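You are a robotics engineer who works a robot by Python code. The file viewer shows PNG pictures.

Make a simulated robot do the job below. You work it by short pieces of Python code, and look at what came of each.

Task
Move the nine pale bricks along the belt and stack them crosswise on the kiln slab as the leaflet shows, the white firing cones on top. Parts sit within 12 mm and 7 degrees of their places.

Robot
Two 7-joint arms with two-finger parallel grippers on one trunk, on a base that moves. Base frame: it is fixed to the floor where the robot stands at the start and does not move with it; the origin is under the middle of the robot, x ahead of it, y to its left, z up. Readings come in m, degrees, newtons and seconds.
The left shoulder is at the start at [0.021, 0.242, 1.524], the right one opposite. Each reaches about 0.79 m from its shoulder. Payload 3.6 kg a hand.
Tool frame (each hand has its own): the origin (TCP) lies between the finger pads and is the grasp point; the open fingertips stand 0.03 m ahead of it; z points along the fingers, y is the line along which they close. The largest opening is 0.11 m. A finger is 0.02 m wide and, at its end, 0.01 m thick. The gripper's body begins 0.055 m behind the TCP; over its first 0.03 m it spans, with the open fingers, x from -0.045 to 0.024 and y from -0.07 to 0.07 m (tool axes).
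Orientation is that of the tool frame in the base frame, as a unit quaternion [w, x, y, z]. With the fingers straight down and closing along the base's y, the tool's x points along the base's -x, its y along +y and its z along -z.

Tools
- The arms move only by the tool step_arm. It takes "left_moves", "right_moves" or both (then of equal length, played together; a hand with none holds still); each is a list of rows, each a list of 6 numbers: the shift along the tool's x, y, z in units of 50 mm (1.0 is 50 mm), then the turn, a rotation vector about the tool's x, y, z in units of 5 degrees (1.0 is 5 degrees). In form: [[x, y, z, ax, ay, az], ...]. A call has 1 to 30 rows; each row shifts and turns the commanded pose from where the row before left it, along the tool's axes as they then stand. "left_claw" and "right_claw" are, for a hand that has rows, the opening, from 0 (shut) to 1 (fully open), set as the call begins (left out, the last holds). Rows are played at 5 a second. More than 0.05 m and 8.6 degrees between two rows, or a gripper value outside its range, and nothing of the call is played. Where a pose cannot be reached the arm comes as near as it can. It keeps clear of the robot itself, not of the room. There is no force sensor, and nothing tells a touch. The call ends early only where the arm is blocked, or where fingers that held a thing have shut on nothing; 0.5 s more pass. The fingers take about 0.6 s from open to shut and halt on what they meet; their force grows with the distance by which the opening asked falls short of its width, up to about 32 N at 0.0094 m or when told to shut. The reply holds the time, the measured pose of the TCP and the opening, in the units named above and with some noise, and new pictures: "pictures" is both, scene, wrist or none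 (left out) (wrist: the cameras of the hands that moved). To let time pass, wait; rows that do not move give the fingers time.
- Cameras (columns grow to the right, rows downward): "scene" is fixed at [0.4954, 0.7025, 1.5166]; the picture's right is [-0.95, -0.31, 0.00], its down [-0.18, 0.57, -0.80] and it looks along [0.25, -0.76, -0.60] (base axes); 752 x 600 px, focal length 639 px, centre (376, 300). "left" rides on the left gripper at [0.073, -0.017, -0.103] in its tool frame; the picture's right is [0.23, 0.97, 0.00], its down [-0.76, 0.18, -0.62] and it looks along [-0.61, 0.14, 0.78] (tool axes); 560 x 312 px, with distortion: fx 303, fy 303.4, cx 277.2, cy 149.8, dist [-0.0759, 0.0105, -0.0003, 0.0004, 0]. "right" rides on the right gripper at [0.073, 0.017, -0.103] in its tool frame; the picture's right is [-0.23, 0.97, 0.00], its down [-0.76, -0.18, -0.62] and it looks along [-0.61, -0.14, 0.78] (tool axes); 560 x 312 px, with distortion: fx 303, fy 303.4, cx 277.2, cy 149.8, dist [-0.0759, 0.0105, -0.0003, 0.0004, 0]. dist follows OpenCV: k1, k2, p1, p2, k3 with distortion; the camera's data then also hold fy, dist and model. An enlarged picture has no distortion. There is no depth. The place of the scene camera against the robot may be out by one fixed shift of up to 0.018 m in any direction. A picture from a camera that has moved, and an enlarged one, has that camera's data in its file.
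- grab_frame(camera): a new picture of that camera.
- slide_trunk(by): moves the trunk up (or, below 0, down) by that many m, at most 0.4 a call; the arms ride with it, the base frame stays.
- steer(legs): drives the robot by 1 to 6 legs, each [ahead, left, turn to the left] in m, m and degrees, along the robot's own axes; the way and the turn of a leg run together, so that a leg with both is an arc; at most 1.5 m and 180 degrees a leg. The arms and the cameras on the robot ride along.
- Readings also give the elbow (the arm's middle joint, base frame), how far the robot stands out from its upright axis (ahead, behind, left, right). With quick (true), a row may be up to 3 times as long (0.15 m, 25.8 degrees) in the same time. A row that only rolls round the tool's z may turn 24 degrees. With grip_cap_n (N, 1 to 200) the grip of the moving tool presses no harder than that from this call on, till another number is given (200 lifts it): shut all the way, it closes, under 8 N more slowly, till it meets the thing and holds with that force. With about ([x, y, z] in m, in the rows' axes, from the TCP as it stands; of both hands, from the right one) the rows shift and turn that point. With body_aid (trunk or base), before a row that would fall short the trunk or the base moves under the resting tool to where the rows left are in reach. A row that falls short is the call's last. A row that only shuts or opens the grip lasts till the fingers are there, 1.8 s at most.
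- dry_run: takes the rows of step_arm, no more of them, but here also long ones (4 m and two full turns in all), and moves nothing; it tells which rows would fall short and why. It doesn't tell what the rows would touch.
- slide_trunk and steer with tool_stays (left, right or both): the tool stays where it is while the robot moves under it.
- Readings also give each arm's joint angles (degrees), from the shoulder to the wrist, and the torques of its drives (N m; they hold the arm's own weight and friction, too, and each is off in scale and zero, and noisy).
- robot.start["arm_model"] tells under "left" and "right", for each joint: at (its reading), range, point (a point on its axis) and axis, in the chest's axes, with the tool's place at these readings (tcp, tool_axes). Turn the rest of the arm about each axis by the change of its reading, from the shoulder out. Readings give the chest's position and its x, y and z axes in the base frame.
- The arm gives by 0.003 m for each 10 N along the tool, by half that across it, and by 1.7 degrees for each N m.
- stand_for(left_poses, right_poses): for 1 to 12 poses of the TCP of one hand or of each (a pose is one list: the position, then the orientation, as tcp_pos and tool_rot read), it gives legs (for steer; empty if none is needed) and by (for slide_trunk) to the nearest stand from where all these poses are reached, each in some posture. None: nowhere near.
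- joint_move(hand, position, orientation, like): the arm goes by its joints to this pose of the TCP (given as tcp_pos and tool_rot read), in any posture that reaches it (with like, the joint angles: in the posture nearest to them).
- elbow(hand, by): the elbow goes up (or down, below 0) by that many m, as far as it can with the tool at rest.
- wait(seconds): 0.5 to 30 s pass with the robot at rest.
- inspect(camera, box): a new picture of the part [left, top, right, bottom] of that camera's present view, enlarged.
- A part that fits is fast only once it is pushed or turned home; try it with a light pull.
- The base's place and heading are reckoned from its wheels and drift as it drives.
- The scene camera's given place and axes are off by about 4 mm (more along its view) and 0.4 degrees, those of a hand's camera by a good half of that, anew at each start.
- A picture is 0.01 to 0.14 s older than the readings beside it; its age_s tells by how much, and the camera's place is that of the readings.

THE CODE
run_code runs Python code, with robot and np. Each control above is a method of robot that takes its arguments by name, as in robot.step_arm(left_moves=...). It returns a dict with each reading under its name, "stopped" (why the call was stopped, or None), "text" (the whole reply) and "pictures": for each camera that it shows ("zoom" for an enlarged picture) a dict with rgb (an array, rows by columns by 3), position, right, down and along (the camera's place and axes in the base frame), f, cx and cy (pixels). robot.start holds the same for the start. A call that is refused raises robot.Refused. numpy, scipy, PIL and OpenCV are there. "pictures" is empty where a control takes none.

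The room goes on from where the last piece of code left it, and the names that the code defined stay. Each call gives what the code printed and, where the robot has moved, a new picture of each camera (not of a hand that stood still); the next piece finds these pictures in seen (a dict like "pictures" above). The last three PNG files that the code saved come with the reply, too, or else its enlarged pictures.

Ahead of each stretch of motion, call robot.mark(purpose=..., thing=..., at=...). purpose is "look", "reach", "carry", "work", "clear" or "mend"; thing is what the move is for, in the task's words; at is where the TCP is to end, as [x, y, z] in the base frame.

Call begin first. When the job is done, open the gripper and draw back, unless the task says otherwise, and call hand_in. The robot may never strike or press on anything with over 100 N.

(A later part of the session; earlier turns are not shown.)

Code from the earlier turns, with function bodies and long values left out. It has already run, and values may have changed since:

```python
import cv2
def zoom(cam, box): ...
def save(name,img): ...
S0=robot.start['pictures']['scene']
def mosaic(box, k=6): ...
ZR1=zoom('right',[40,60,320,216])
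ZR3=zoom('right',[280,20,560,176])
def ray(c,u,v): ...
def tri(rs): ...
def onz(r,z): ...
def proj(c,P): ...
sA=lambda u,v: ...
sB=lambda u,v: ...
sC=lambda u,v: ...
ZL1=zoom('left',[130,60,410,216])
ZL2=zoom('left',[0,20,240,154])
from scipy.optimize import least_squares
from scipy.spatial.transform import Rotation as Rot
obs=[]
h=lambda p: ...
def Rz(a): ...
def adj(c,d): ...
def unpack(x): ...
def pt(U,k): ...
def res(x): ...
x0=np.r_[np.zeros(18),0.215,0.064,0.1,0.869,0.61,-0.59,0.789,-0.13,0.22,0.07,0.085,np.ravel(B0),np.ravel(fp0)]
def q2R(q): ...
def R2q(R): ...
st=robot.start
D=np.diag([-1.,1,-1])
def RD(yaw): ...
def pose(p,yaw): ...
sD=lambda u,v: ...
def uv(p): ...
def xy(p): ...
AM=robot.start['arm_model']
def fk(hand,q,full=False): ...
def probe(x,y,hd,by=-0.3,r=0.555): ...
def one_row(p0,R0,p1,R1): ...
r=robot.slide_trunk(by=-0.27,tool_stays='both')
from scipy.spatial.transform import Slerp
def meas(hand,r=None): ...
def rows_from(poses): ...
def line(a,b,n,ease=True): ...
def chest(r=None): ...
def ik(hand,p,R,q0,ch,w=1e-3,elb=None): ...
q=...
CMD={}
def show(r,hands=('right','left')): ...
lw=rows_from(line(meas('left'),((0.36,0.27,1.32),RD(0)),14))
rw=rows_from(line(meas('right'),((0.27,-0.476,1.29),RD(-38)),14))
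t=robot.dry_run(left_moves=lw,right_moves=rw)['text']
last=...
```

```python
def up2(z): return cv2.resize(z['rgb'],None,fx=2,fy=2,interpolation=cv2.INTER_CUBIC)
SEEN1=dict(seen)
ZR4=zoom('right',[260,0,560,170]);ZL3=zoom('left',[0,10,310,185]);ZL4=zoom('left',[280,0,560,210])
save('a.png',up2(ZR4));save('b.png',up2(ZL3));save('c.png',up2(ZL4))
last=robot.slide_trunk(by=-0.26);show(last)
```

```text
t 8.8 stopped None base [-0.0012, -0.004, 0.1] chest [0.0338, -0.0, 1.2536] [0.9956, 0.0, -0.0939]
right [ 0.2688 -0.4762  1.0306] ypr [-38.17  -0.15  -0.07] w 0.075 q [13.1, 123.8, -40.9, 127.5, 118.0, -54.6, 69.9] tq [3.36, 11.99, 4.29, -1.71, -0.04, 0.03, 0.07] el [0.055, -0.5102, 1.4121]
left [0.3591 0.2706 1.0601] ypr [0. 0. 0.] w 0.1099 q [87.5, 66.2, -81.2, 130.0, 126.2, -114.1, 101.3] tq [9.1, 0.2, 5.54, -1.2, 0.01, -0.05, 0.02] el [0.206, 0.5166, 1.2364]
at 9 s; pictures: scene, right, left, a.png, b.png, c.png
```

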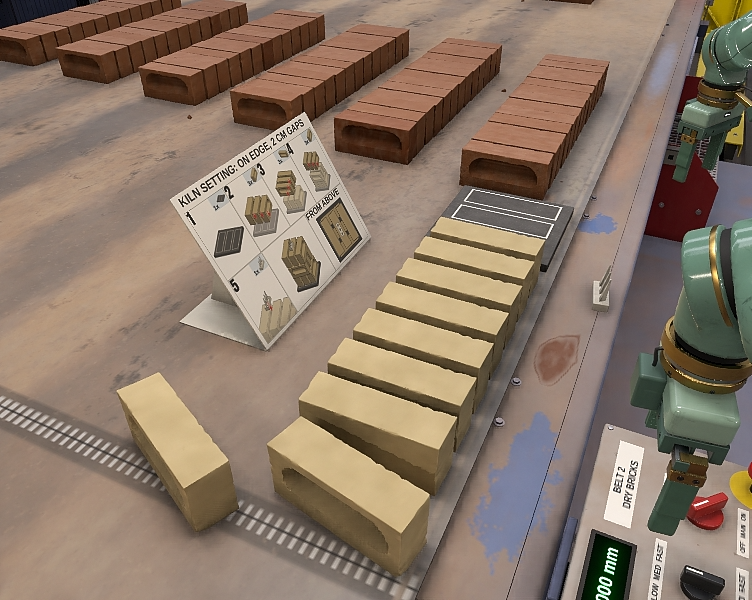

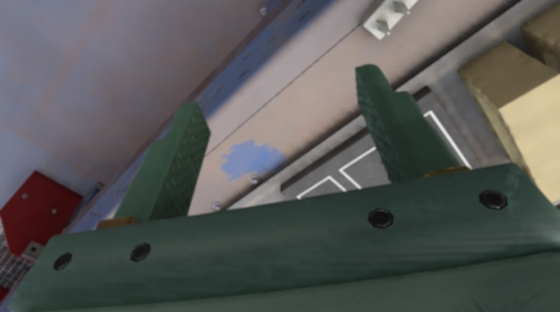

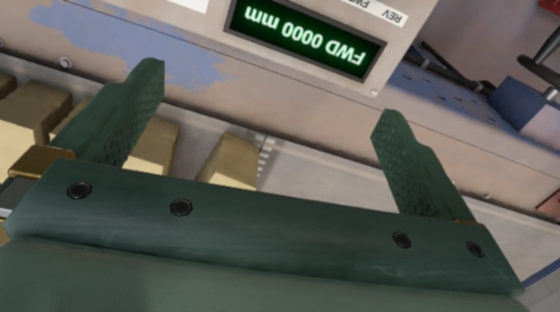

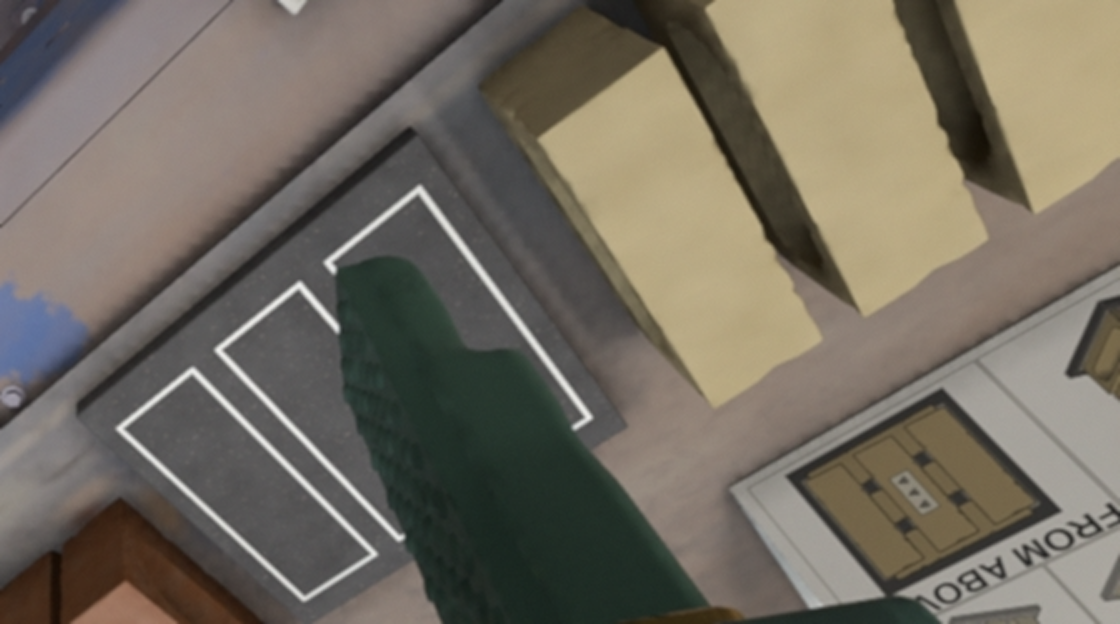

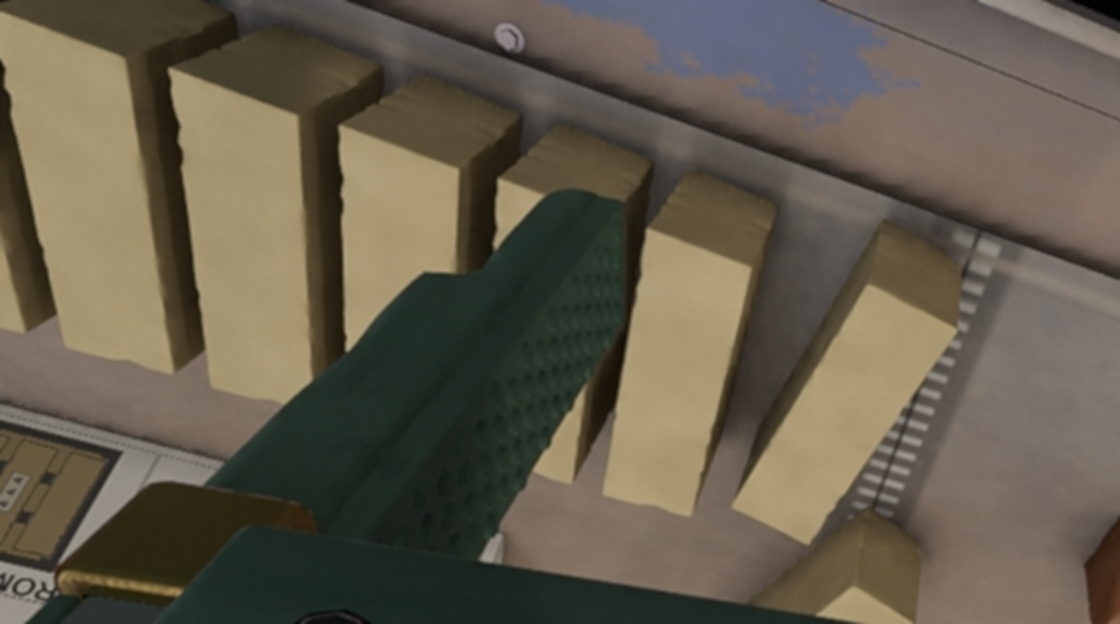

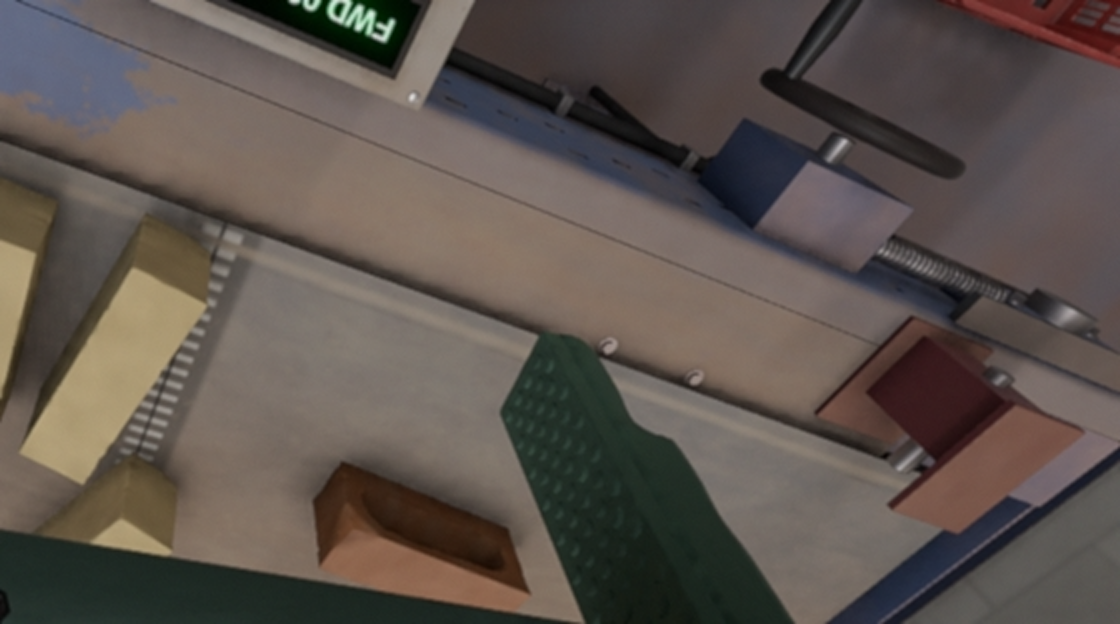

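```python
for k,p in [((-1,-1,-1),(116,429)),((-1,-1,1),(193,367)),((-1,1,1),(378,553)),((-1,1,-1),(303,603)),((0,-1,-1),(214,350)),((0,-1,1),(301,281)),((0,1,-1),(401,542)),((1,-1,-1),(324,264)),((1,-1,1),(420,185)),((1,1,1),(594,419))]: obs.append(('r',ZR4,('m',*k),h(p)))
for k,p in [((1,-1,-1),(537,137)),((1,-1,1),(665,46)),((1,1,1),(822,340)),((1,1,-1),(716,408)),((2,-1,-1),(706,10)),((2,1,-1),(863,317)),((2,1,1),(989,238)),((3,1,-1),(1033,213))]: obs.append(('r',ZR4,('b',*k,0),h(p)))
for k,p in [((3,-1,1),(128,57)),((3,1,1),(174,373)),((3,1,-1),(66,347)),((4,-1,-1),(169,68)),((4,-1,1),(300,114)),((4,1,-1),(212,387)),((5,-1,-1),(340,126)),((5,-1,1),(459,167)),((6,-1,-1),(498,178)),((6,1,1),(573,483)),((7,-1,-1),(647,227)),((7,-1,1),(752,265)),((7,1,1),(692,516)),((7,1,-1),(604,495)),((8,-1,-1),(868,285)),((8,-1,1),(956,329)),((8,1,1),(809,544)),((8,1,-1),(733,507)),((9,-1,-1),(857,587))]: obs.append(('l',ZL3,('b',*k,0),h(p)))
def adjc(c,d):
    A=np.stack([c['right'],c['down'],c['along']],1); return adj(c,np.r_[A@d[:3],A@d[3:]])
def res(x):
    U=unpack(x);r=[];cache={}
    for n,c,k,uv_ in obs:
        if id(c) not in cache: cache[id(c)]=adjc(c,U['cam'][n])
        e=(proj(cache[id(c)],pt(U,k))[0]-uv_)/c['f']
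        r+=list(e/(0.0007 if n=='s' else 0.0015))
    r+=list(x[0:3]/0.01)+list(x[3:6]/0.005)+list(x[6:9]/0.002)+list(x[9:12]/0.004)+list(x[12:15]/0.002)+list(x[15:18]/0.004)
    return np.array(r)
sol=least_squares(res,x0,loss='soft_l1');U=unpack(sol.x)
for k,v in U.items(): print(k,v)
print(np.degrees(U['B'][:,2]),np.degrees(U['slab'][3]),np.sqrt(np.mean(sol.fun**2)))
S=adjc(S0,U['cam']['s']);B=U['B'];SL=U['slab']
def slabp(a,b,z): return np.array([SL[0],SL[1],0])+Rz(SL[3])@[a,b,z]
def chest_at(x,y,hd,ch=None):
    ch=ch or (np.array([0.035,0.004,1.2536]),Rot.from_euler('y',5.4,degrees=True).as_matrix());R=Rz(np.radians(hd))
    return np.array([x,y,0])+R@ch[0],R@ch[1]
for hd in (30,38):
    ch=chest_at(0.15,-0.095,hd);sh=ch[0]+ch[1]@AM['right']['point'][1];print(hd,sh)
    q=last['right_joint angles']
    for n,p,yaw in [('b%d'%(i+1),[B[i,0],B[i,1],z],np.degrees(B[i,2])) for i in (0,2,5,6,7) for z in (0.865,1.0)]+[('L1far',slabp(0,-0.086,0.886),-8),('L2far',slabp(0.086,0,0.985),-98),('L2near',slabp(-0.086,0,0.985),-98),('L3far',slabp(0,-0.086,1.083),-8),('L3far up',slabp(0,-0.086,1.14),-8)]:
        q,e,el=ik('right',p,RD(yaw),[30,90,-50,80,100,-80,80],ch);print(n,round(np.linalg.norm(np.array(p)+[0,0,.19]-sh),3),q.round(0),round(e,4),el)
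```

```text
cam {'s': array([ 0.0038,  0.0053, -0.0038,  0.0002, -0.0017,  0.0059]), 'r': array([ 0.0005,  0.    ,  0.0034,  0.002 , -0.0014,  0.0017]), 'l': array([ 0.0023,  0.0026, -0.0005,  0.0015, -0.0061, -0.0014])}
L 0.21197125621063256
W 0.06268243585248899
H 0.0986598460169729
zt 0.8646952385116964
slab [ 0.6076 -0.587   0.7858 -0.1358]
mk [0.2201 0.0691 0.0862]
B [[ 0.6145 -0.3802 -0.1381]
 [ 0.6258 -0.297  -0.1353]
 [ 0.6364 -0.2139 -0.1363]
 [ 0.6483 -0.13   -0.1359]
 [ 0.6594 -0.0469 -0.1402]
 [ 0.67    0.0367 -0.1358]
 [ 0.6818  0.1203 -0.135 ]
 [ 0.6865  0.2303 -0.3395]
 [ 0.9379  0.232  -0.5784]]
P [[ 0.5064 -0.1125  0.7532]
 [ 0.5197 -0.0132  0.7527]
 [ 0.4228 -0.7339  0.7519]
 [ 0.3744 -0.4237  0.8157]
 [ 0.3731 -0.3972  0.8162]
 [ 0.3722 -0.3711  0.8163]
 [ 0.3969 -0.4358  0.7656]
 [ 0.3942 -0.3572  0.765 ]]
[ -7.914   -7.75    -7.8095  -7.7891  -8.0333  -7.7811  -7.7341 -19.4508 -33.1379] -7.779440457520184 1.0731870679464897
30 [ 0.316  -0.2734  1.2521]
b1 0.373 [ 22.  95. -62. 115.  87. -55.  80.] 0.0 [ 0.483  -0.5384  1.2586]
b1 0.323 [ 36. 112. -59. 126. 110. -69.  77.] 0.0 [ 0.4345 -0.5497  1.3405]
b3 0.381 [ 35.  67. -56. 113.  89. -92. 108.] 0.0 [ 0.5287 -0.4708  1.1339]
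b3 0.332 [  51.   75.  -53.  124.  114. -110.  119.] 0.0 [ 0.5382 -0.4862  1.1931]
b6 0.51 [  60.   24.  -68.   76.   90. -105.  117.] 0.0 [ 0.5797 -0.2365  1.0869]
b6 0.475 [  78.   29.  -76.   87.  114. -116.  132.] 0.0 [ 0.6184 -0.2478  1.174 ]
b7 0.572 [  66.    5.  -68.   48.   87. -100.  107.] 0.0 [ 0.5567 -0.1356  1.1062]
b7 0.541 [  79.   12.  -73.   64.  109. -117.  125.] 0.0 [ 0.5959 -0.1557  1.1748]
b8 0.656 [ 75. -17. -80.  11.  93. -82. 103.] 0.0392 [ 0.4927 -0.0333  1.1556]
b8 0.628 [  87.  -19.  -65.   11.   93. -102.  110.] 0.0183 [ 0.5007 -0.0223  1.2207]
L1far 0.518 [  62.  107. -115.   73.  140.  -49.   -3.] 0.0 [ 0.4164 -0.5691  1.2781]
L2far 0.504 [ 33. 108. -69.  78. 137. -67. 111.] 0.0 [ 0.4477 -0.5492  1.3208]
L2near 0.374 [ 41. 132. -94. 115. 124. -41. 108.] 0.0 [ 0.3463 -0.5464  1.4029]
L3far 0.488 [ 67. 126. -83.  83. 136. -91.  21.] 0.0 [ 0.3295 -0.5761  1.3319]
L3far up 0.493 [  66.  128.  -73.   81.  141. -103.   26.] 0.0 [ 0.3245 -0.573   1.3434]
38 [ 0.3392 -0.2486  1.2521]
b1 0.363 [ 24. 105. -77. 117.  82. -38.  80.] 0.0 [ 0.5217 -0.4982  1.3025]
b1 0.311 [ 43. 124. -75. 129. 109. -58.  69.] 0.0 [ 0.4411 -0.5173  1.3768]
b3 0.358 [ 25.  80. -54. 118.  85. -78. 108.] 0.0 [ 0.5592 -0.4611  1.1844]
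b3 0.306 [ 34.  93. -44. 130. 110. -92. 113.] 0.0 [ 0.5486 -0.4816  1.2568]
b6 0.479 [  56.   36.  -66.   86.   92. -104.  123.] 0.0 [ 0.6069 -0.2438  1.0894]
b6 0.441 [  75.   42.  -73.   97.  114. -116.  137.] 0.0 [ 0.6427 -0.2511  1.1742]
b7 0.541 [  62.   20.  -67.   64.   90. -103.  117.] 0.0 [ 0.5931 -0.1522  1.0958]
b7 0.507 [  78.   26.  -74.   77.  112. -116.  132.] 0.0 [ 0.6309 -0.1642  1.1749]
b8 0.624 [ 74. -10. -69.  11.  87. -86. 104.] 0.0153 [ 0.5136 -0.0082  1.1521]
b8 0.595 [  83.   -3.  -64.   30.   97. -112.  124.] 0.0 [ 0.5531 -0.0266  1.1962]
L1far 0.526 [  99.  126. -126.   70.  119.  -68.    6.] 0.0 [ 0.3742 -0.5586  1.2231]
L2far 0.504 [ 43. 116. -90.  78. 144. -61. 101.] 0.0 [ 0.467  -0.5212  1.3387]
L2near 0.383 [  51.  140. -108.  112.  126.  -42.  101.] 0.0 [ 0.3478 -0.5245  1.4002]
L3far 0.496 [ 77. 136. -90.  80. 134. -96.  18.] 0.0 [ 0.3348 -0.5553  1.3159]
L3far up 0.502 [  74.  137.  -80.   79.  140. -107.   23.] 0.0 [ 0.333  -0.5514  1.332 ]
at 9 s; pictures: none, as the robot has not moved
```

```python
def leg_to(x,y,hd,r=None):
    r=r or last;x0_,y0_,h0=r['robot x, y, heading']
    d=(Rz(-np.radians(h0))@[x-x0_,y-y0_,0])[:2];th=np.radians(hd-h0)
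    if abs(th)>1e-4:
        V=np.array([[np.sin(th),-(1-np.cos(th))],[1-np.cos(th),np.sin(th)]])/th;d=np.linalg.solve(V,d)
    return [float(d[0]),float(d[1]),float(hd-h0)]
lg=leg_to(0.148,-0.097,32);print(lg)
last=robot.steer(legs=[lg]);show(last);print(last['stands out'])
```

```text
[0.11920571880557007, -0.1323276908108857, 31.9]
t 11.3 stopped None base [0.1443, -0.088, 30.0] chest [0.1737, -0.0704, 1.2539] [0.8617, 0.4986, -0.094]
right [ 0.6146 -0.3659  1.0291] ypr [-8.15 -0.11  0.01] w 0.075 q [13.0, 123.8, -40.8, 127.4, 117.9, -54.6, 69.9] tq [3.91, 12.83, 4.0, -1.4, -0.06, 0.05, 0.07] el [0.4483, -0.5041, 1.4085]
left [0.319  0.3252 1.0602] ypr [30.13  0.    0.  ] w 0.1099 q [87.4, 66.1, -81.2, 130.0, 126.1, -114.1, 101.2] tq [9.47, 0.69, 5.8, -0.98, 0.03, 0.0, 0.02] el [0.0651, 0.4598, 1.2343]
[0.414, 0.321, 0.58, 0.581]
at 11 s; pictures: scene, right, left
```

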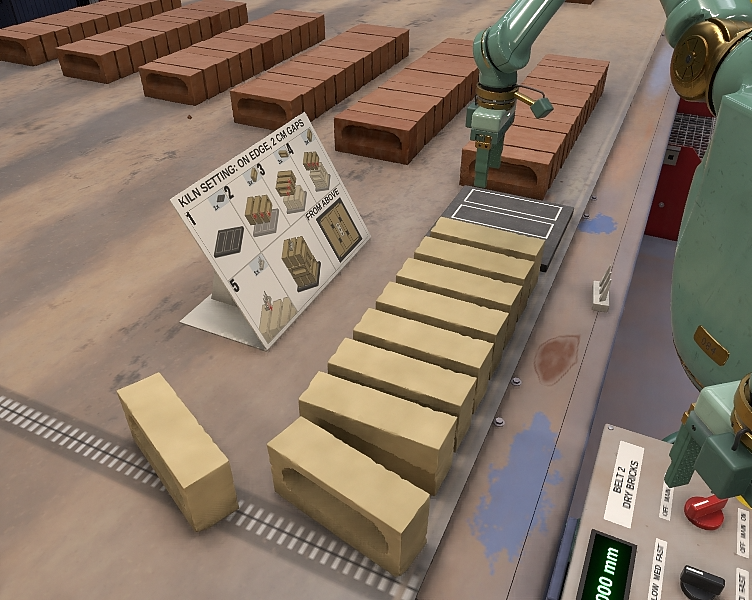

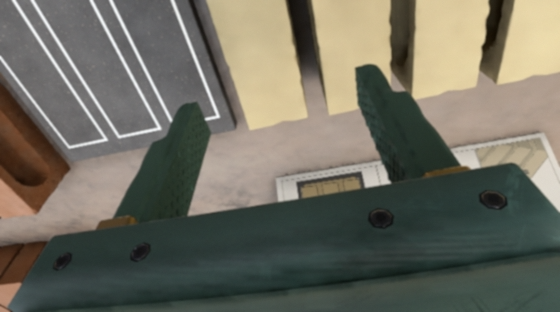

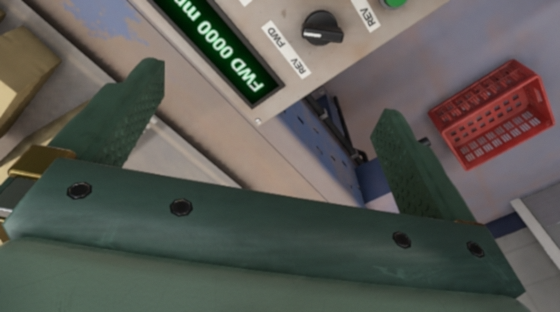

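```python
BL,BW,BH=U['L'],U['W'],U['H']
def brick_edges(c,yaw,top):
    R=Rz(yaw);P=lambda a,b,k:np.array([c[0],c[1],top-k*BH])+R@[a*BL/2,b*BW/2,0]
    cs=[(1,1),(1,-1),(-1,-1),(-1,1)]
    return [(P(*cs[i],0),P(*cs[(i+1)%4],0)) for i in range(4)]
def mark_edges():
    E=[];cs=[(1,1),(1,-1),(-1,-1),(-1,1)]
    for j in(-1,0,1): E+=[(pt(U,('m',j,*cs[i])),pt(U,('m',j,*cs[(i+1)%4]))) for i in range(4)]
    return E
def overlay(c,E,k=2,col=(255,0,0),img=None):
    im=cv2.resize(c['rgb'],None,fx=k,fy=k,interpolation=cv2.INTER_CUBIC) if img is None else img
    for a,b in E:
        P=np.linspace(a,b,12);ok=(P-c['position'])@c['along']>0.03
        if ok.sum()<2: continue
        q=(proj(c,P[ok])*k-0.5)*16
        if np.abs(q).max()<1e6: cv2.polylines(im,[q.round().astype(np.int32)],False,col,1,cv2.LINE_AA,4)
    return im
def finger_edges(p,R,w):
    E=[]
    for s in(-1,1):
        for y in (w/2,w/2+0.01):
            P=[p+R@[x,s*y,z] for x,z in[(-.01,-0.04),(-.01,.03),(.01,.03),(.01,-0.04)]]
            E+=[(P[i],P[i+1]) for i in range(3)]
    return E
E=mark_edges()+sum([brick_edges(B[i],B[i,2],U['zt']) for i in range(9)],[])
ZR5=zoom('right',[20,0,320,170]);ZR6=zoom('right',[230,0,530,170])
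save('a.png',overlay(adjc(ZR5,U['cam']['r']),E));save('b.png',overlay(adjc(ZR6,U['cam']['r']),E))
ZS=zoom('scene',[430,95,555,195]);save('c.png',overlay(adjc(ZS,U['cam']['s']),finger_edges(*meas('right'),0.075)))
```

```text
at 11 s; pictures: a.png, b.png, c.png
```

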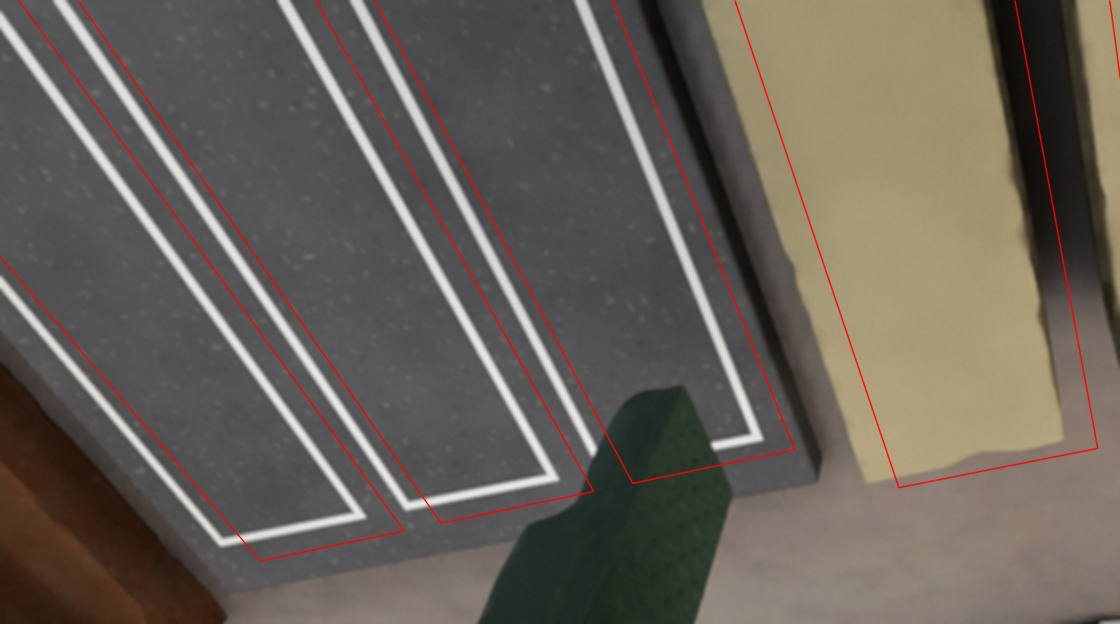

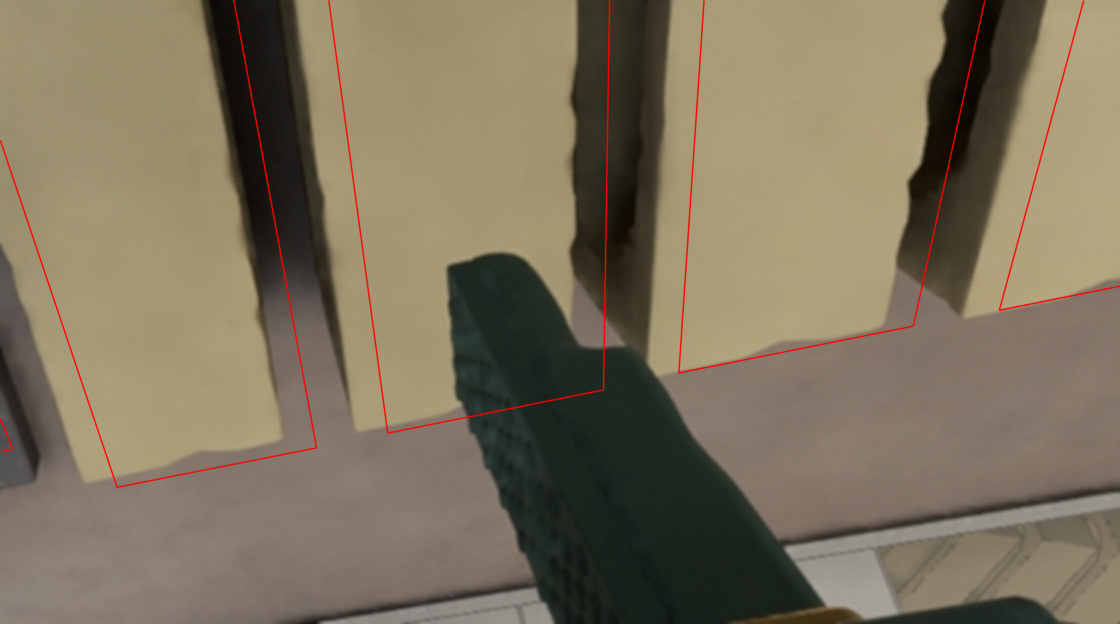

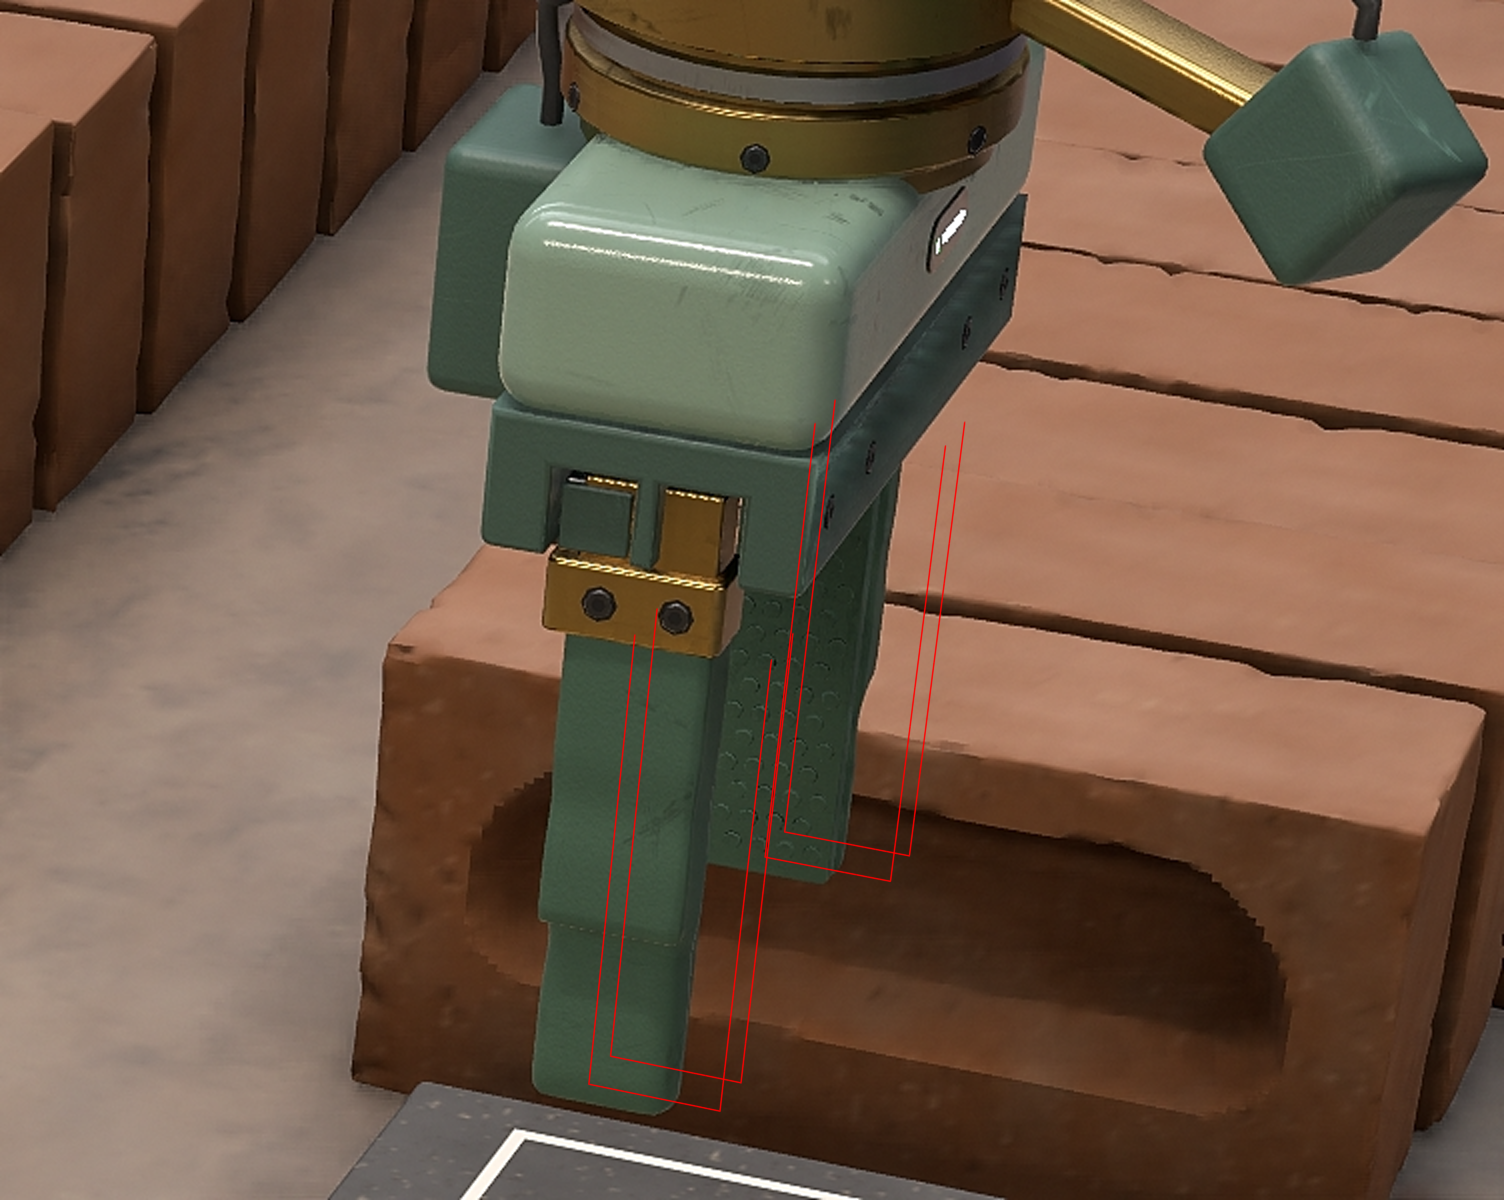

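```python
OBS=[(n,c,k,uv_,0) for n,c,k,uv_ in obs]
STB=[np.zeros(2),np.array(last['robot x, y, heading'][:2])]
def addobs(n,c,items,stand,half=True):
    for k,p in items: OBS.append((n,c,k,h(p) if half else p,stand))
addobs('r',ZR5,[(('m',-1,1,-1),(219,548)),(('m',-1,1,1),(368,518)),(('m',0,1,-1),(405,511)),(('m',0,1,1),(560,481)),(('m',1,1,1),(765,440)),(('b',1,1,-1,0),(866,484)),(('b',1,1,1,0),(1064,441)),
 (('line',('m',1,1,1),('m',1,-1,1)),(587,0)),(('line',('m',1,1,-1),('m',1,-1,-1)),(348,0)),(('line',('m',0,1,1),('m',0,-1,1)),(293,0)),(('line',('m',0,1,-1),('m',0,-1,-1)),(52,0))],1)
addobs('r',ZR6,[(('b',2,1,-1,0),(356,432)),(('b',3,1,1,0),(885,326)),(('b',4,1,-1,0),(964,318))],1)
PO={'r0':(*meas('right',st),0.11,0),'l0':(*meas('left',st),0.11,0),'r1':(*meas('right'),0.075,1)}
addobs('s',ZS,[(('f','r1',0,1,0.008),(603,1104)),(('f','r1',1,-1,0),(831,884))],0)
addobs('s',S0,[(('f','r0',0,1,0.008),(620+175/6,30+900/6)),(('f','r0',-1,-1,0),(620+126/6,30+703/6)),(('f','l0',0,1,0.008),(640+222/6,200+959/6)),(('f','l0',0,-1,0),(640+191/6,200+570/6))],0,False)
addobs('r',ZR3,[(('f','r0',1,1,0),(428,180))],0);addobs('r',ZR1,[(('f','r0',1,-1,0),(524,203)),(('f','r0',-1,-1,0),(584,318))],0)
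addobs('r',ZR5,[(('f','r1',1,-1,0),(683,385)),(('f','r1',-1,-1,0),(733,492))],1);addobs('r',ZR6,[(('f','r1',1,1,0),(448,266))],1)
addobs('l',ZL1,[(('f','l0',1,1,0),(1017,197)),(('f','l0',-1,1,0),(956,315))],0);addobs('l',ZL2,[(('f','l0',1,-1,0),(790,214)),(('f','l0',-1,-1,0),(792,370))],0)
def Tst(U,s):
    if s==0: return np.eye(3),np.zeros(3)
    d=U['T'][s-1];R=Rz(d[2]);b=np.r_[STB[s],0];return R,b-R@b+[d[0],d[1],0]
def camT(c,T):
    c=dict(c);c['position']=T[0]@c['position']+T[1]
    for k in('right','down','along'): c[k]=T[0]@c[k]
    return c
def unpack2(x):
    U=unpack(x[:80]);U['fing']=x[80:82];U['T']=x[82:].reshape(-1,3);return U
def pt2(U,k):
    if k[0]=='f':
        p,R,w,s=PO[k[1]];T=Tst(U,s);return T[0]@(p+R@[k[2]*U['fing'][0],k[3]*(w/2+k[4]),U['fing'][1]])+T[1]
    return pt(U,k)
def res2(x,verbose=False):
    U=unpack2(x);r=[];cache={}
    for n,c,k,uv_,s in OBS:
        if id(c) not in cache: cache[id(c)]=camT(adjc(c,U['cam'][n]),Tst(U,s))
        cc=cache[id(c)];sig=(0.0007 if n=='s' else 0.0015)*(2 if k[0]=='f' else 1)
        if k[0]=='line':
            o,d=ray(cc,*uv_);nn=np.cross(pt2(U,k[1])-o,pt2(U,k[2])-o);e=np.array([nn@d/np.linalg.norm(nn)])
        else: e=(proj(cc,pt2(U,k))[0]-uv_)/c['f']
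        if verbose and (np.abs(e/sig).max()>2.5 or k[0]=='f'): print(n,k,s,e/sig)
        r+=list(e/sig)
    r+=list(x[0:3]/0.01)+list(x[3:6]/0.005)+list(x[6:9]/0.002)+list(x[9:12]/0.004)+list(x[12:15]/0.002)+list(x[15:18]/0.004)+list((U['fing']-[0.009,0.0295])/0.001)+list(U['T'].ravel()/0.03)
    return np.array(r)
sol2=least_squares(res2,np.r_[sol.x,0.009,0.03,0,0,0],loss='soft_l1',x_scale=0.002);U=unpack2(sol2.x)
for k,v in U.items(): print(k,v)
print(np.degrees(U['B'][:,2]),np.degrees(U['slab'][3]),np.sqrt(np.mean(sol2.fun**2)));_=res2(sol2.x,True)
```

```text
cam {'s': array([ 0.0043,  0.0051,  0.0011, -0.0005,  0.001 ,  0.0051]), 'r': array([ 0.001 , -0.0026,  0.0041,  0.0021, -0.0025,  0.0017]), 'l': array([ 0.0011,  0.0021,  0.0006,  0.0048, -0.0066, -0.0013])}
L 0.21095380820224988
W 0.06238019966195091
H 0.09820571435371975
zt 0.8646421700825662
slab [ 0.604  -0.5849  0.7867 -0.1368]
mk [0.2186 0.0689 0.0858]
B [[ 0.6116 -0.3794 -0.1367]
 [ 0.6231 -0.2966 -0.1346]
 [ 0.6331 -0.2137 -0.1332]
 [ 0.646  -0.1308 -0.1353]
 [ 0.6566 -0.0477 -0.139 ]
 [ 0.6671  0.0354 -0.1343]
 [ 0.679   0.1188 -0.1343]
 [ 0.6838  0.2282 -0.3393]
 [ 0.9337  0.2299 -0.5796]]
P [[ 0.5038 -0.1132  0.7536]
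 [ 0.5172 -0.0144  0.7531]
 [ 0.4198 -0.7297  0.7539]
 [ 0.3721 -0.422   0.8167]
 [ 0.371  -0.3958  0.8172]
 [ 0.3701 -0.3699  0.8172]
 [ 0.3945 -0.4342  0.7668]
 [ 0.3919 -0.3562  0.7661]]
fing [0.0094 0.0289]
T [[-0.     -0.001   0.0167]]
[ -7.8335  -7.7106  -7.6343  -7.7497  -7.9622  -7.6925  -7.6949 -19.4398 -33.2107] -7.837877334527745 1.0975626294903733
s ('b', 4, -1, -1, 0) 0 [-2.8871 -0.0905]
s ('b', 6, 1, -1, 0) 0 [3.1202 0.2809]
s ('b', 6, -1, 1, 0) 0 [2.7613 0.2714]
s ('b', 8, -1, 1, 0) 0 [-3.0576 -4.7472]
s ('b', 9, -1, 1, 0) 0 [-3.1977 -3.3117]
s ('b', 9, -1, 1, 1) 0 [-0.0932  3.0967]
r ('b', 2, -1, -1, 0) 0 [0.1086 3.2508]
l ('b', 8, -1, 1, 0) 0 [0.8569 3.428 ]
l ('b', 3, -1, 1, 0) 0 [-2.557  -2.8479]
s ('f', 'r1', 0, 1, 0.008) 0 [ 0.3928 -0.8158]
s ('f', 'r1', 1, -1, 0) 0 [-0.0406 -0.362 ]
s ('f', 'r0', 0, 1, 0.008) 0 [ 0.6646 -0.5357]
s ('f', 'r0', -1, -1, 0) 0 [ 0.8642 -0.097 ]
s ('f', 'l0', 0, 1, 0.008) 0 [-1.2003 -1.2504]
s ('f', 'l0', 0, -1, 0) 0 [-1.3917  0.2699]
r ('f', 'r0', 1, 1, 0) 0 [ 4.0413 -1.2712]
r ('f', 'r0', 1, -1, 0) 0 [ 1.4326 -0.6708]
r ('f', 'r0', -1, -1, 0) 0 [ 2.1039 -0.3411]
r ('f', 'r1', 1, -1, 0) 1 [-0.2905  0.0772]
r ('f', 'r1', -1, -1, 0) 1 [-0.6259  0.1975]
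r ('f', 'r1', 1, 1, 0) 1 [-1.513  0.438]
l ('f', 'l0', 1, 1, 0) 0 [-0.3384 -0.3782]
l ('f', 'l0', -1, 1, 0) 0 [-0.0579 -1.1307]
l ('f', 'l0', 1, -1, 0) 0 [0.2698 1.2955]
l ('f', 'l0', -1, -1, 0) 0 [-0.0841  0.6655]
at 11 s; pictures: none, as the robot has not moved
```

```python
S=adjc(S0,U['cam']['s']);B=U['B'];SL=U['slab'];BL,BW,BH=U['L'],U['W'],U['H']
TC=Tst(U,1)   # odometry -> map
def mm(hand,r=None):
    p,R=meas(hand,r);return TC[0]@p+TC[1],TC[0]@R
def to_odo(p): return [float(v) for v in TC[0].T@(np.array(p)-TC[1])]
def plan(start,wps,acc=0.45,wmax=38):
    """wps: (pos,R,vmax on the way to it,blend radius at it)"""
    P=[np.array(start[0],float)]+[np.array(w[0],float) for w in wps];Rs=[start[1]]+[w[1] for w in wps];n=len(wps)
    X=[np.r_[P[i],i] for i in range(n+1)];Ls=[max(np.linalg.norm(P[i+1]-P[i]),1e-6) for i in range(n)]
    pts=[X[0]]
    for i in range(1,n+1):
        if i<n:
            r=wps[i-1][3];fa=min(r/Ls[i-1],0.5 if i>1 else 0.9);fb=min(r/Ls[i],0.5 if i<n-1 else 0.9)
            a=X[i]+(X[i-1]-X[i])*fa;b=X[i]+(X[i+1]-X[i])*fb
            pts+=list(np.linspace(pts[-1],a,80)[1:]);pts+=[(1-s)**2*a+2*s*(1-s)*X[i]+s*s*b for s in np.linspace(0,1,40)[1:]]
        else: pts+=list(np.linspace(pts[-1],X[i],80)[1:])
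    pts=np.array(pts);keep=np.r_[True,np.diff(pts[:,3])>1e-9];pts=pts[keep]
    sl=Slerp(np.arange(n+1),Rot.from_matrix(np.array(Rs)));RR=sl(np.clip(pts[:,3],0,n))
    dl=np.linalg.norm(np.diff(pts[:,:3],axis=0),axis=1);da=np.degrees((RR[:-1].inv()*RR[1:]).magnitude())
    ds=np.maximum(np.maximum(dl,da/wmax*0.22),1e-7)
    v=np.array([min(wps[min(int(s),n-1)][2],0.22) for s in pts[:,3]]);v[0]=v[-1]=0.0
    for i in range(1,len(v)): v[i]=min(v[i],np.sqrt(v[i-1]**2+2*acc*ds[i-1]))
    for i in range(len(v)-2,-1,-1): v[i]=min(v[i],np.sqrt(v[i+1]**2+2*acc*ds[i]))
    t=np.r_[0,np.cumsum(2*ds/(v[1:]+v[:-1]))];N=int(np.ceil(t[-1]/0.2));ts=np.linspace(0,t[-1],N+1)
    Q=np.stack([np.interp(ts,t,pts[:,k]) for k in range(4)],1)
    return [(q[:3],sl(np.clip(q[3],0,n)).as_matrix()) for q in Q]
LOG=[]
def go(hand,wps,claw=None,dry=False,**kw):
    global last
    ps=plan(CMD[hand],wps);rw=rows_from(ps)
    t=robot.dry_run(**{hand+'_moves':rw[:30]})['text']
    if dry or 'every row' not in t:
        print(len(rw),t)
        if dry: return
        raise RuntimeError('not in reach')
    for i in range(0,len(rw),30):
        a={hand+'_moves':rw[i:i+30]}
        if claw is not None: a[hand+'_claw']=claw/0.11
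        last=robot.step_arm(**a,**kw);LOG.append(last)
        if last['stopped'] or 'out of reach' in last['text'] or 'short' in last['text']:
            show(last,[hand]);CMD[hand]=mm(hand);raise RuntimeError('stopped')
    CMD[hand]=ps[-1];rep(hand,len(rw))
def rep(hand,n=0):
    p,R=mm(hand);print('t',last['clock'],'n',n,'at',p,'err mm',((p-CMD[hand][0])*1000).round(1),'deg',Rot.from_matrix(R@CMD[hand][1].T).as_rotvec(degrees=True).round(2),'w',last[hand+'_width'],'\n   q',last[hand+'_joint angles'],'tq',last[hand+'_joint torques'],'el',last[hand+'_elbow'],'cz',last['chest position'][2],last['robot x, y, heading'])
def grip(hand,w,n=1,**kw):
    global last
    last=robot.step_arm(**{hand+'_moves':[[0]*6]*n,hand+'_claw':w/0.11},**kw);LOG.append(last);rep(hand)
    if last['stopped']: print(last['stopped'])
def hcam(z,hand): return camT(adjc(z,U['cam'][hand[0]]),TC)
def szoom(p,half=62):
    u,v=proj(S,p)[0];u=int(np.clip(u,half,752-half));hv=int(half*0.8);v=int(np.clip(v,hv,600-hv))
    return adjc(zoom('scene',[u-half,v-hv,u+half,v+hv]),U['cam']['s'])
CMD['right']=mm('right');YAW=-7.8;ZT=0.866
go('right',[([B[0,0],B[0,1],0.95],RD(YAW),0.2,0.03),([B[0,0],B[0,1],0.908],RD(YAW),0.12,0)])
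E=mark_edges()+sum([brick_edges(B[i],B[i,2],U['zt']) for i in range(9)],[])
FE=finger_edges(*mm('right'),0.075)
Zs=szoom([B[0,0],B[0,1],0.88]);save('a.png',overlay(Zs,E[12:20]+FE))
ZR7=zoom('right',[110,0,470,200]);save('b.png',overlay(hcam(ZR7,'right'),E+FE))
```

```text
t 12.7 n 6 at [ 0.6108 -0.3793  0.9089] err mm [-0.8  0.   0.9] deg [-0.22  0.24  0.27] w 0.075 
   q [3.7, 106.6, -46.4, 119.9, 92.7, -47.1, 78.3] tq [3.38, 13.25, 3.92, 0.53, 0.05, -0.03, 0.05] el [0.4838, -0.526, 1.3199] cz 1.2538 [0.1442, -0.088, 29.9]
at 13 s; pictures: scene, right, a.png, b.png
```

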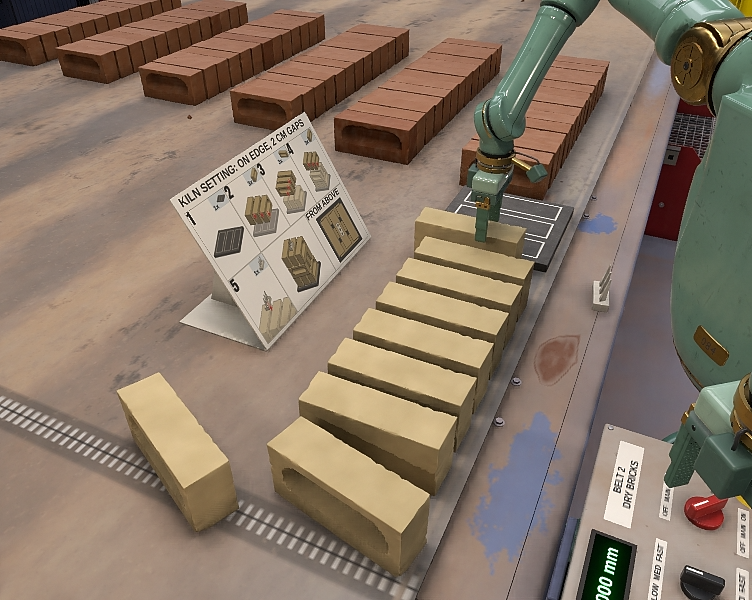

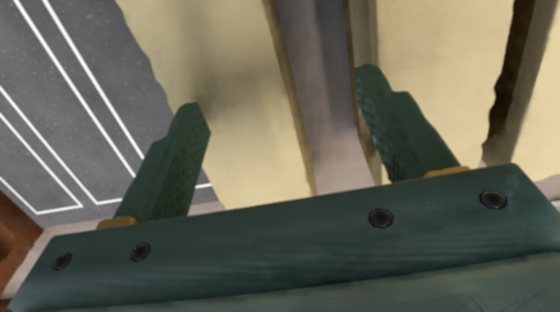

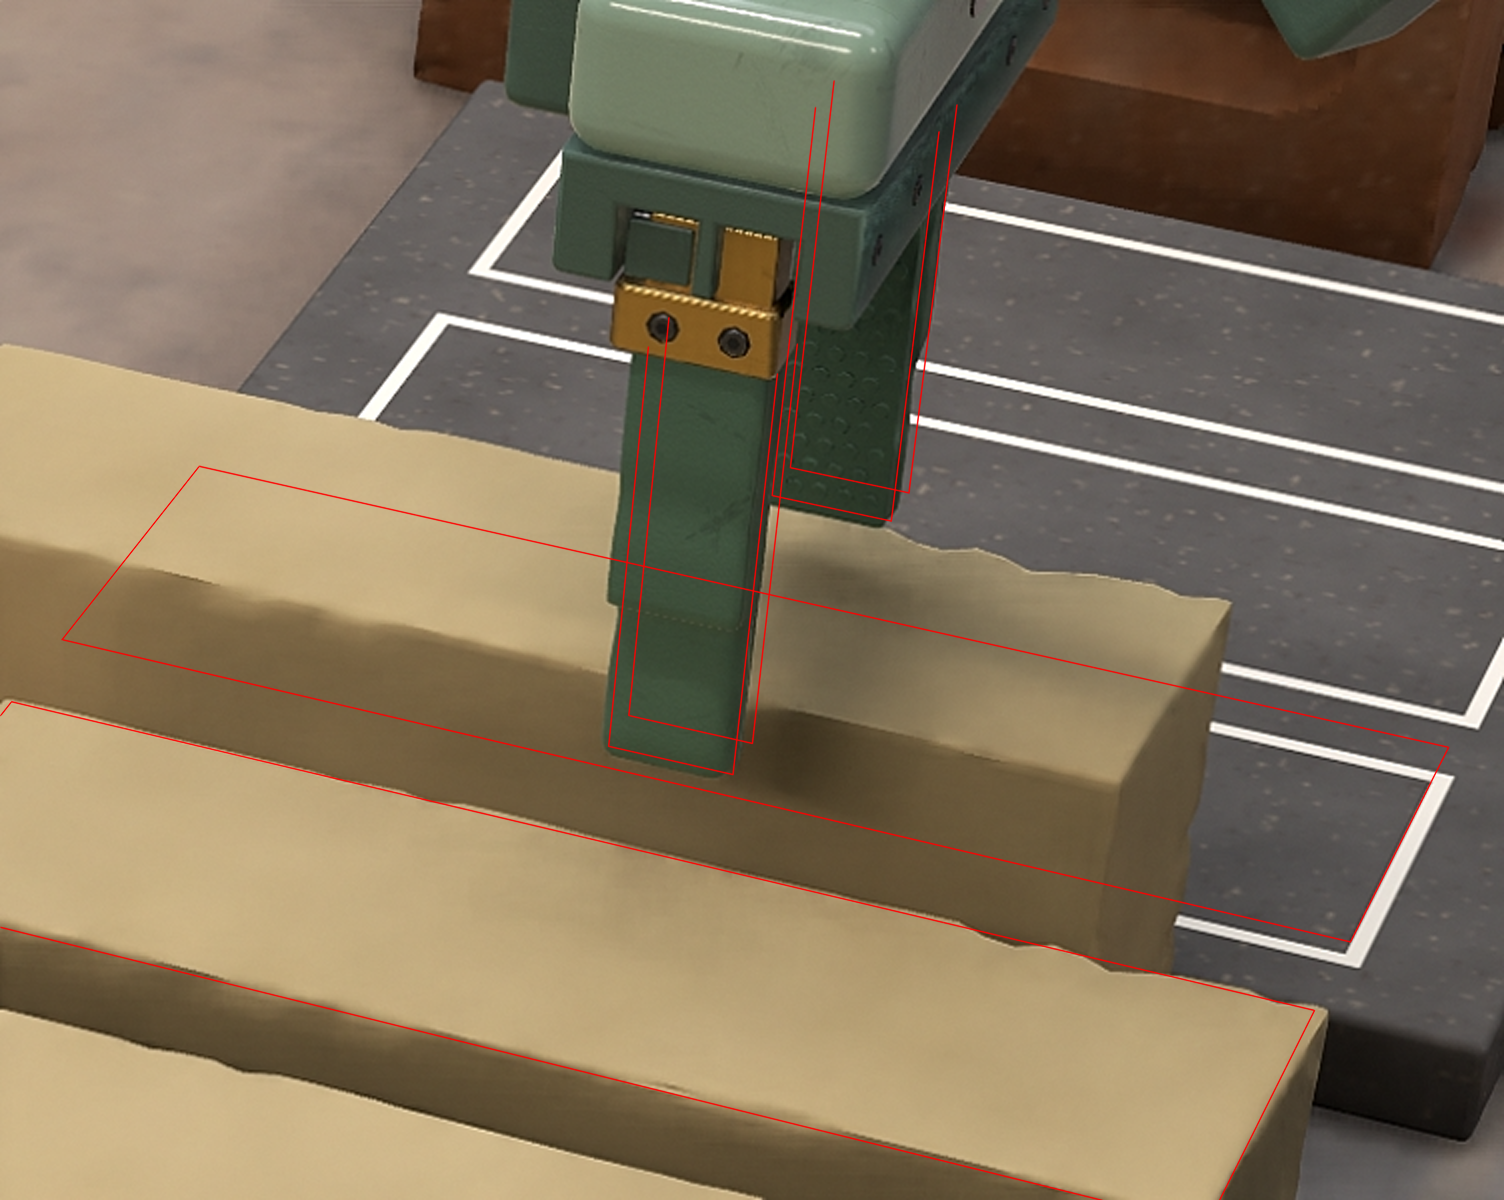

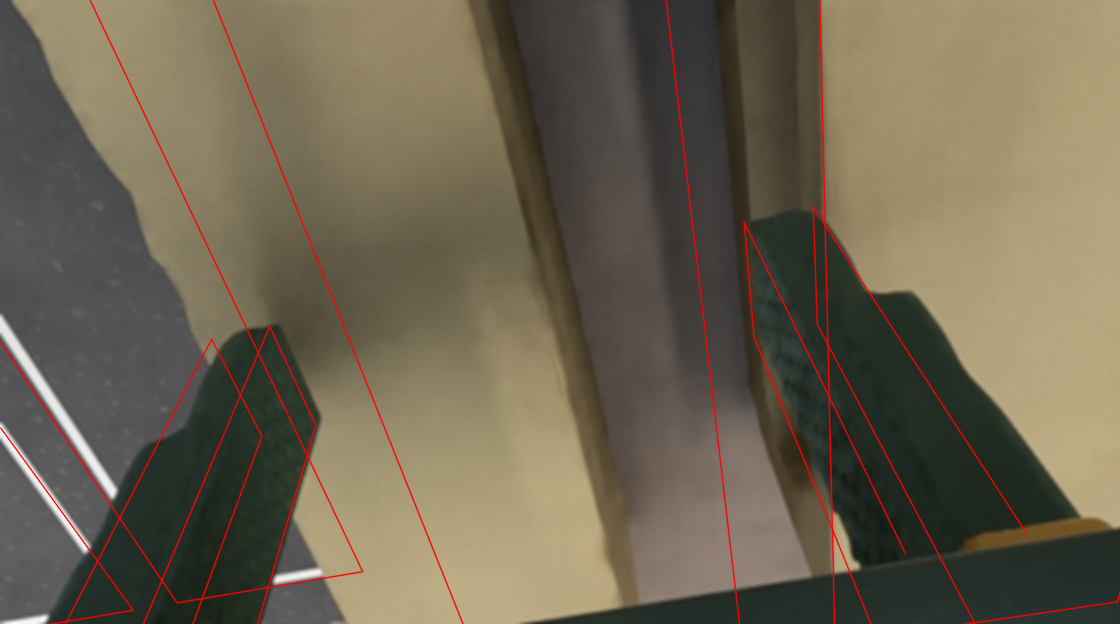

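```python
print(last['text'])
MA2=mosaic([400,170,640,330]); save('a.png',MA2)
g=robot.grab_frame(camera='right');print(g['text']);save('b.png',overlay(hcam(g['pictures']['right'],'right'),E))
```

```text
clock: 12.7
left_tcp_pos: [0.3192, 0.3252, 1.0601]
left_tool_rot: [0.0, -0.26, 0.966, 0.0]
left_width: 0.1099
left_joint angles: [87.4, 66.1, -81.2, 130.0, 126.1, -114.1, 101.2]
left_joint torques: [9.63, 0.11, 5.76, -0.65, 0.05, -0.07, 0.09]
left_elbow: [0.0651, 0.4598, 1.2343]
right_tcp_pos: [0.6059, -0.3861, 0.9089]
right_tool_rot: [-0.002, 0.074, 0.997, -0.002]
right_width: 0.075
right_joint angles: [3.7, 106.6, -46.4, 119.9, 92.7, -47.1, 78.3]
right_joint torques: [3.38, 13.25, 3.92, 0.53, 0.05, -0.03, 0.05]
right_elbow: [0.4838, -0.526, 1.3199]
right joints allow a turn about the tool's z of: [90.0, -250.0]
trunk travel left (down, up): [-0.367, 0.396]
robot x, y, heading: [0.1442, -0.088, 29.9]
stands out: [0.415, 0.321, 0.58, 0.613]
chest position: [0.1739, -0.0704, 1.2538]
chest axes: [[0.8617, 0.4985, -0.0943], [-0.5007, 0.8656, 0.0001], [0.0817, 0.0471, 0.9955]]
taken
at 13 s; pictures: a.png, b.png
```

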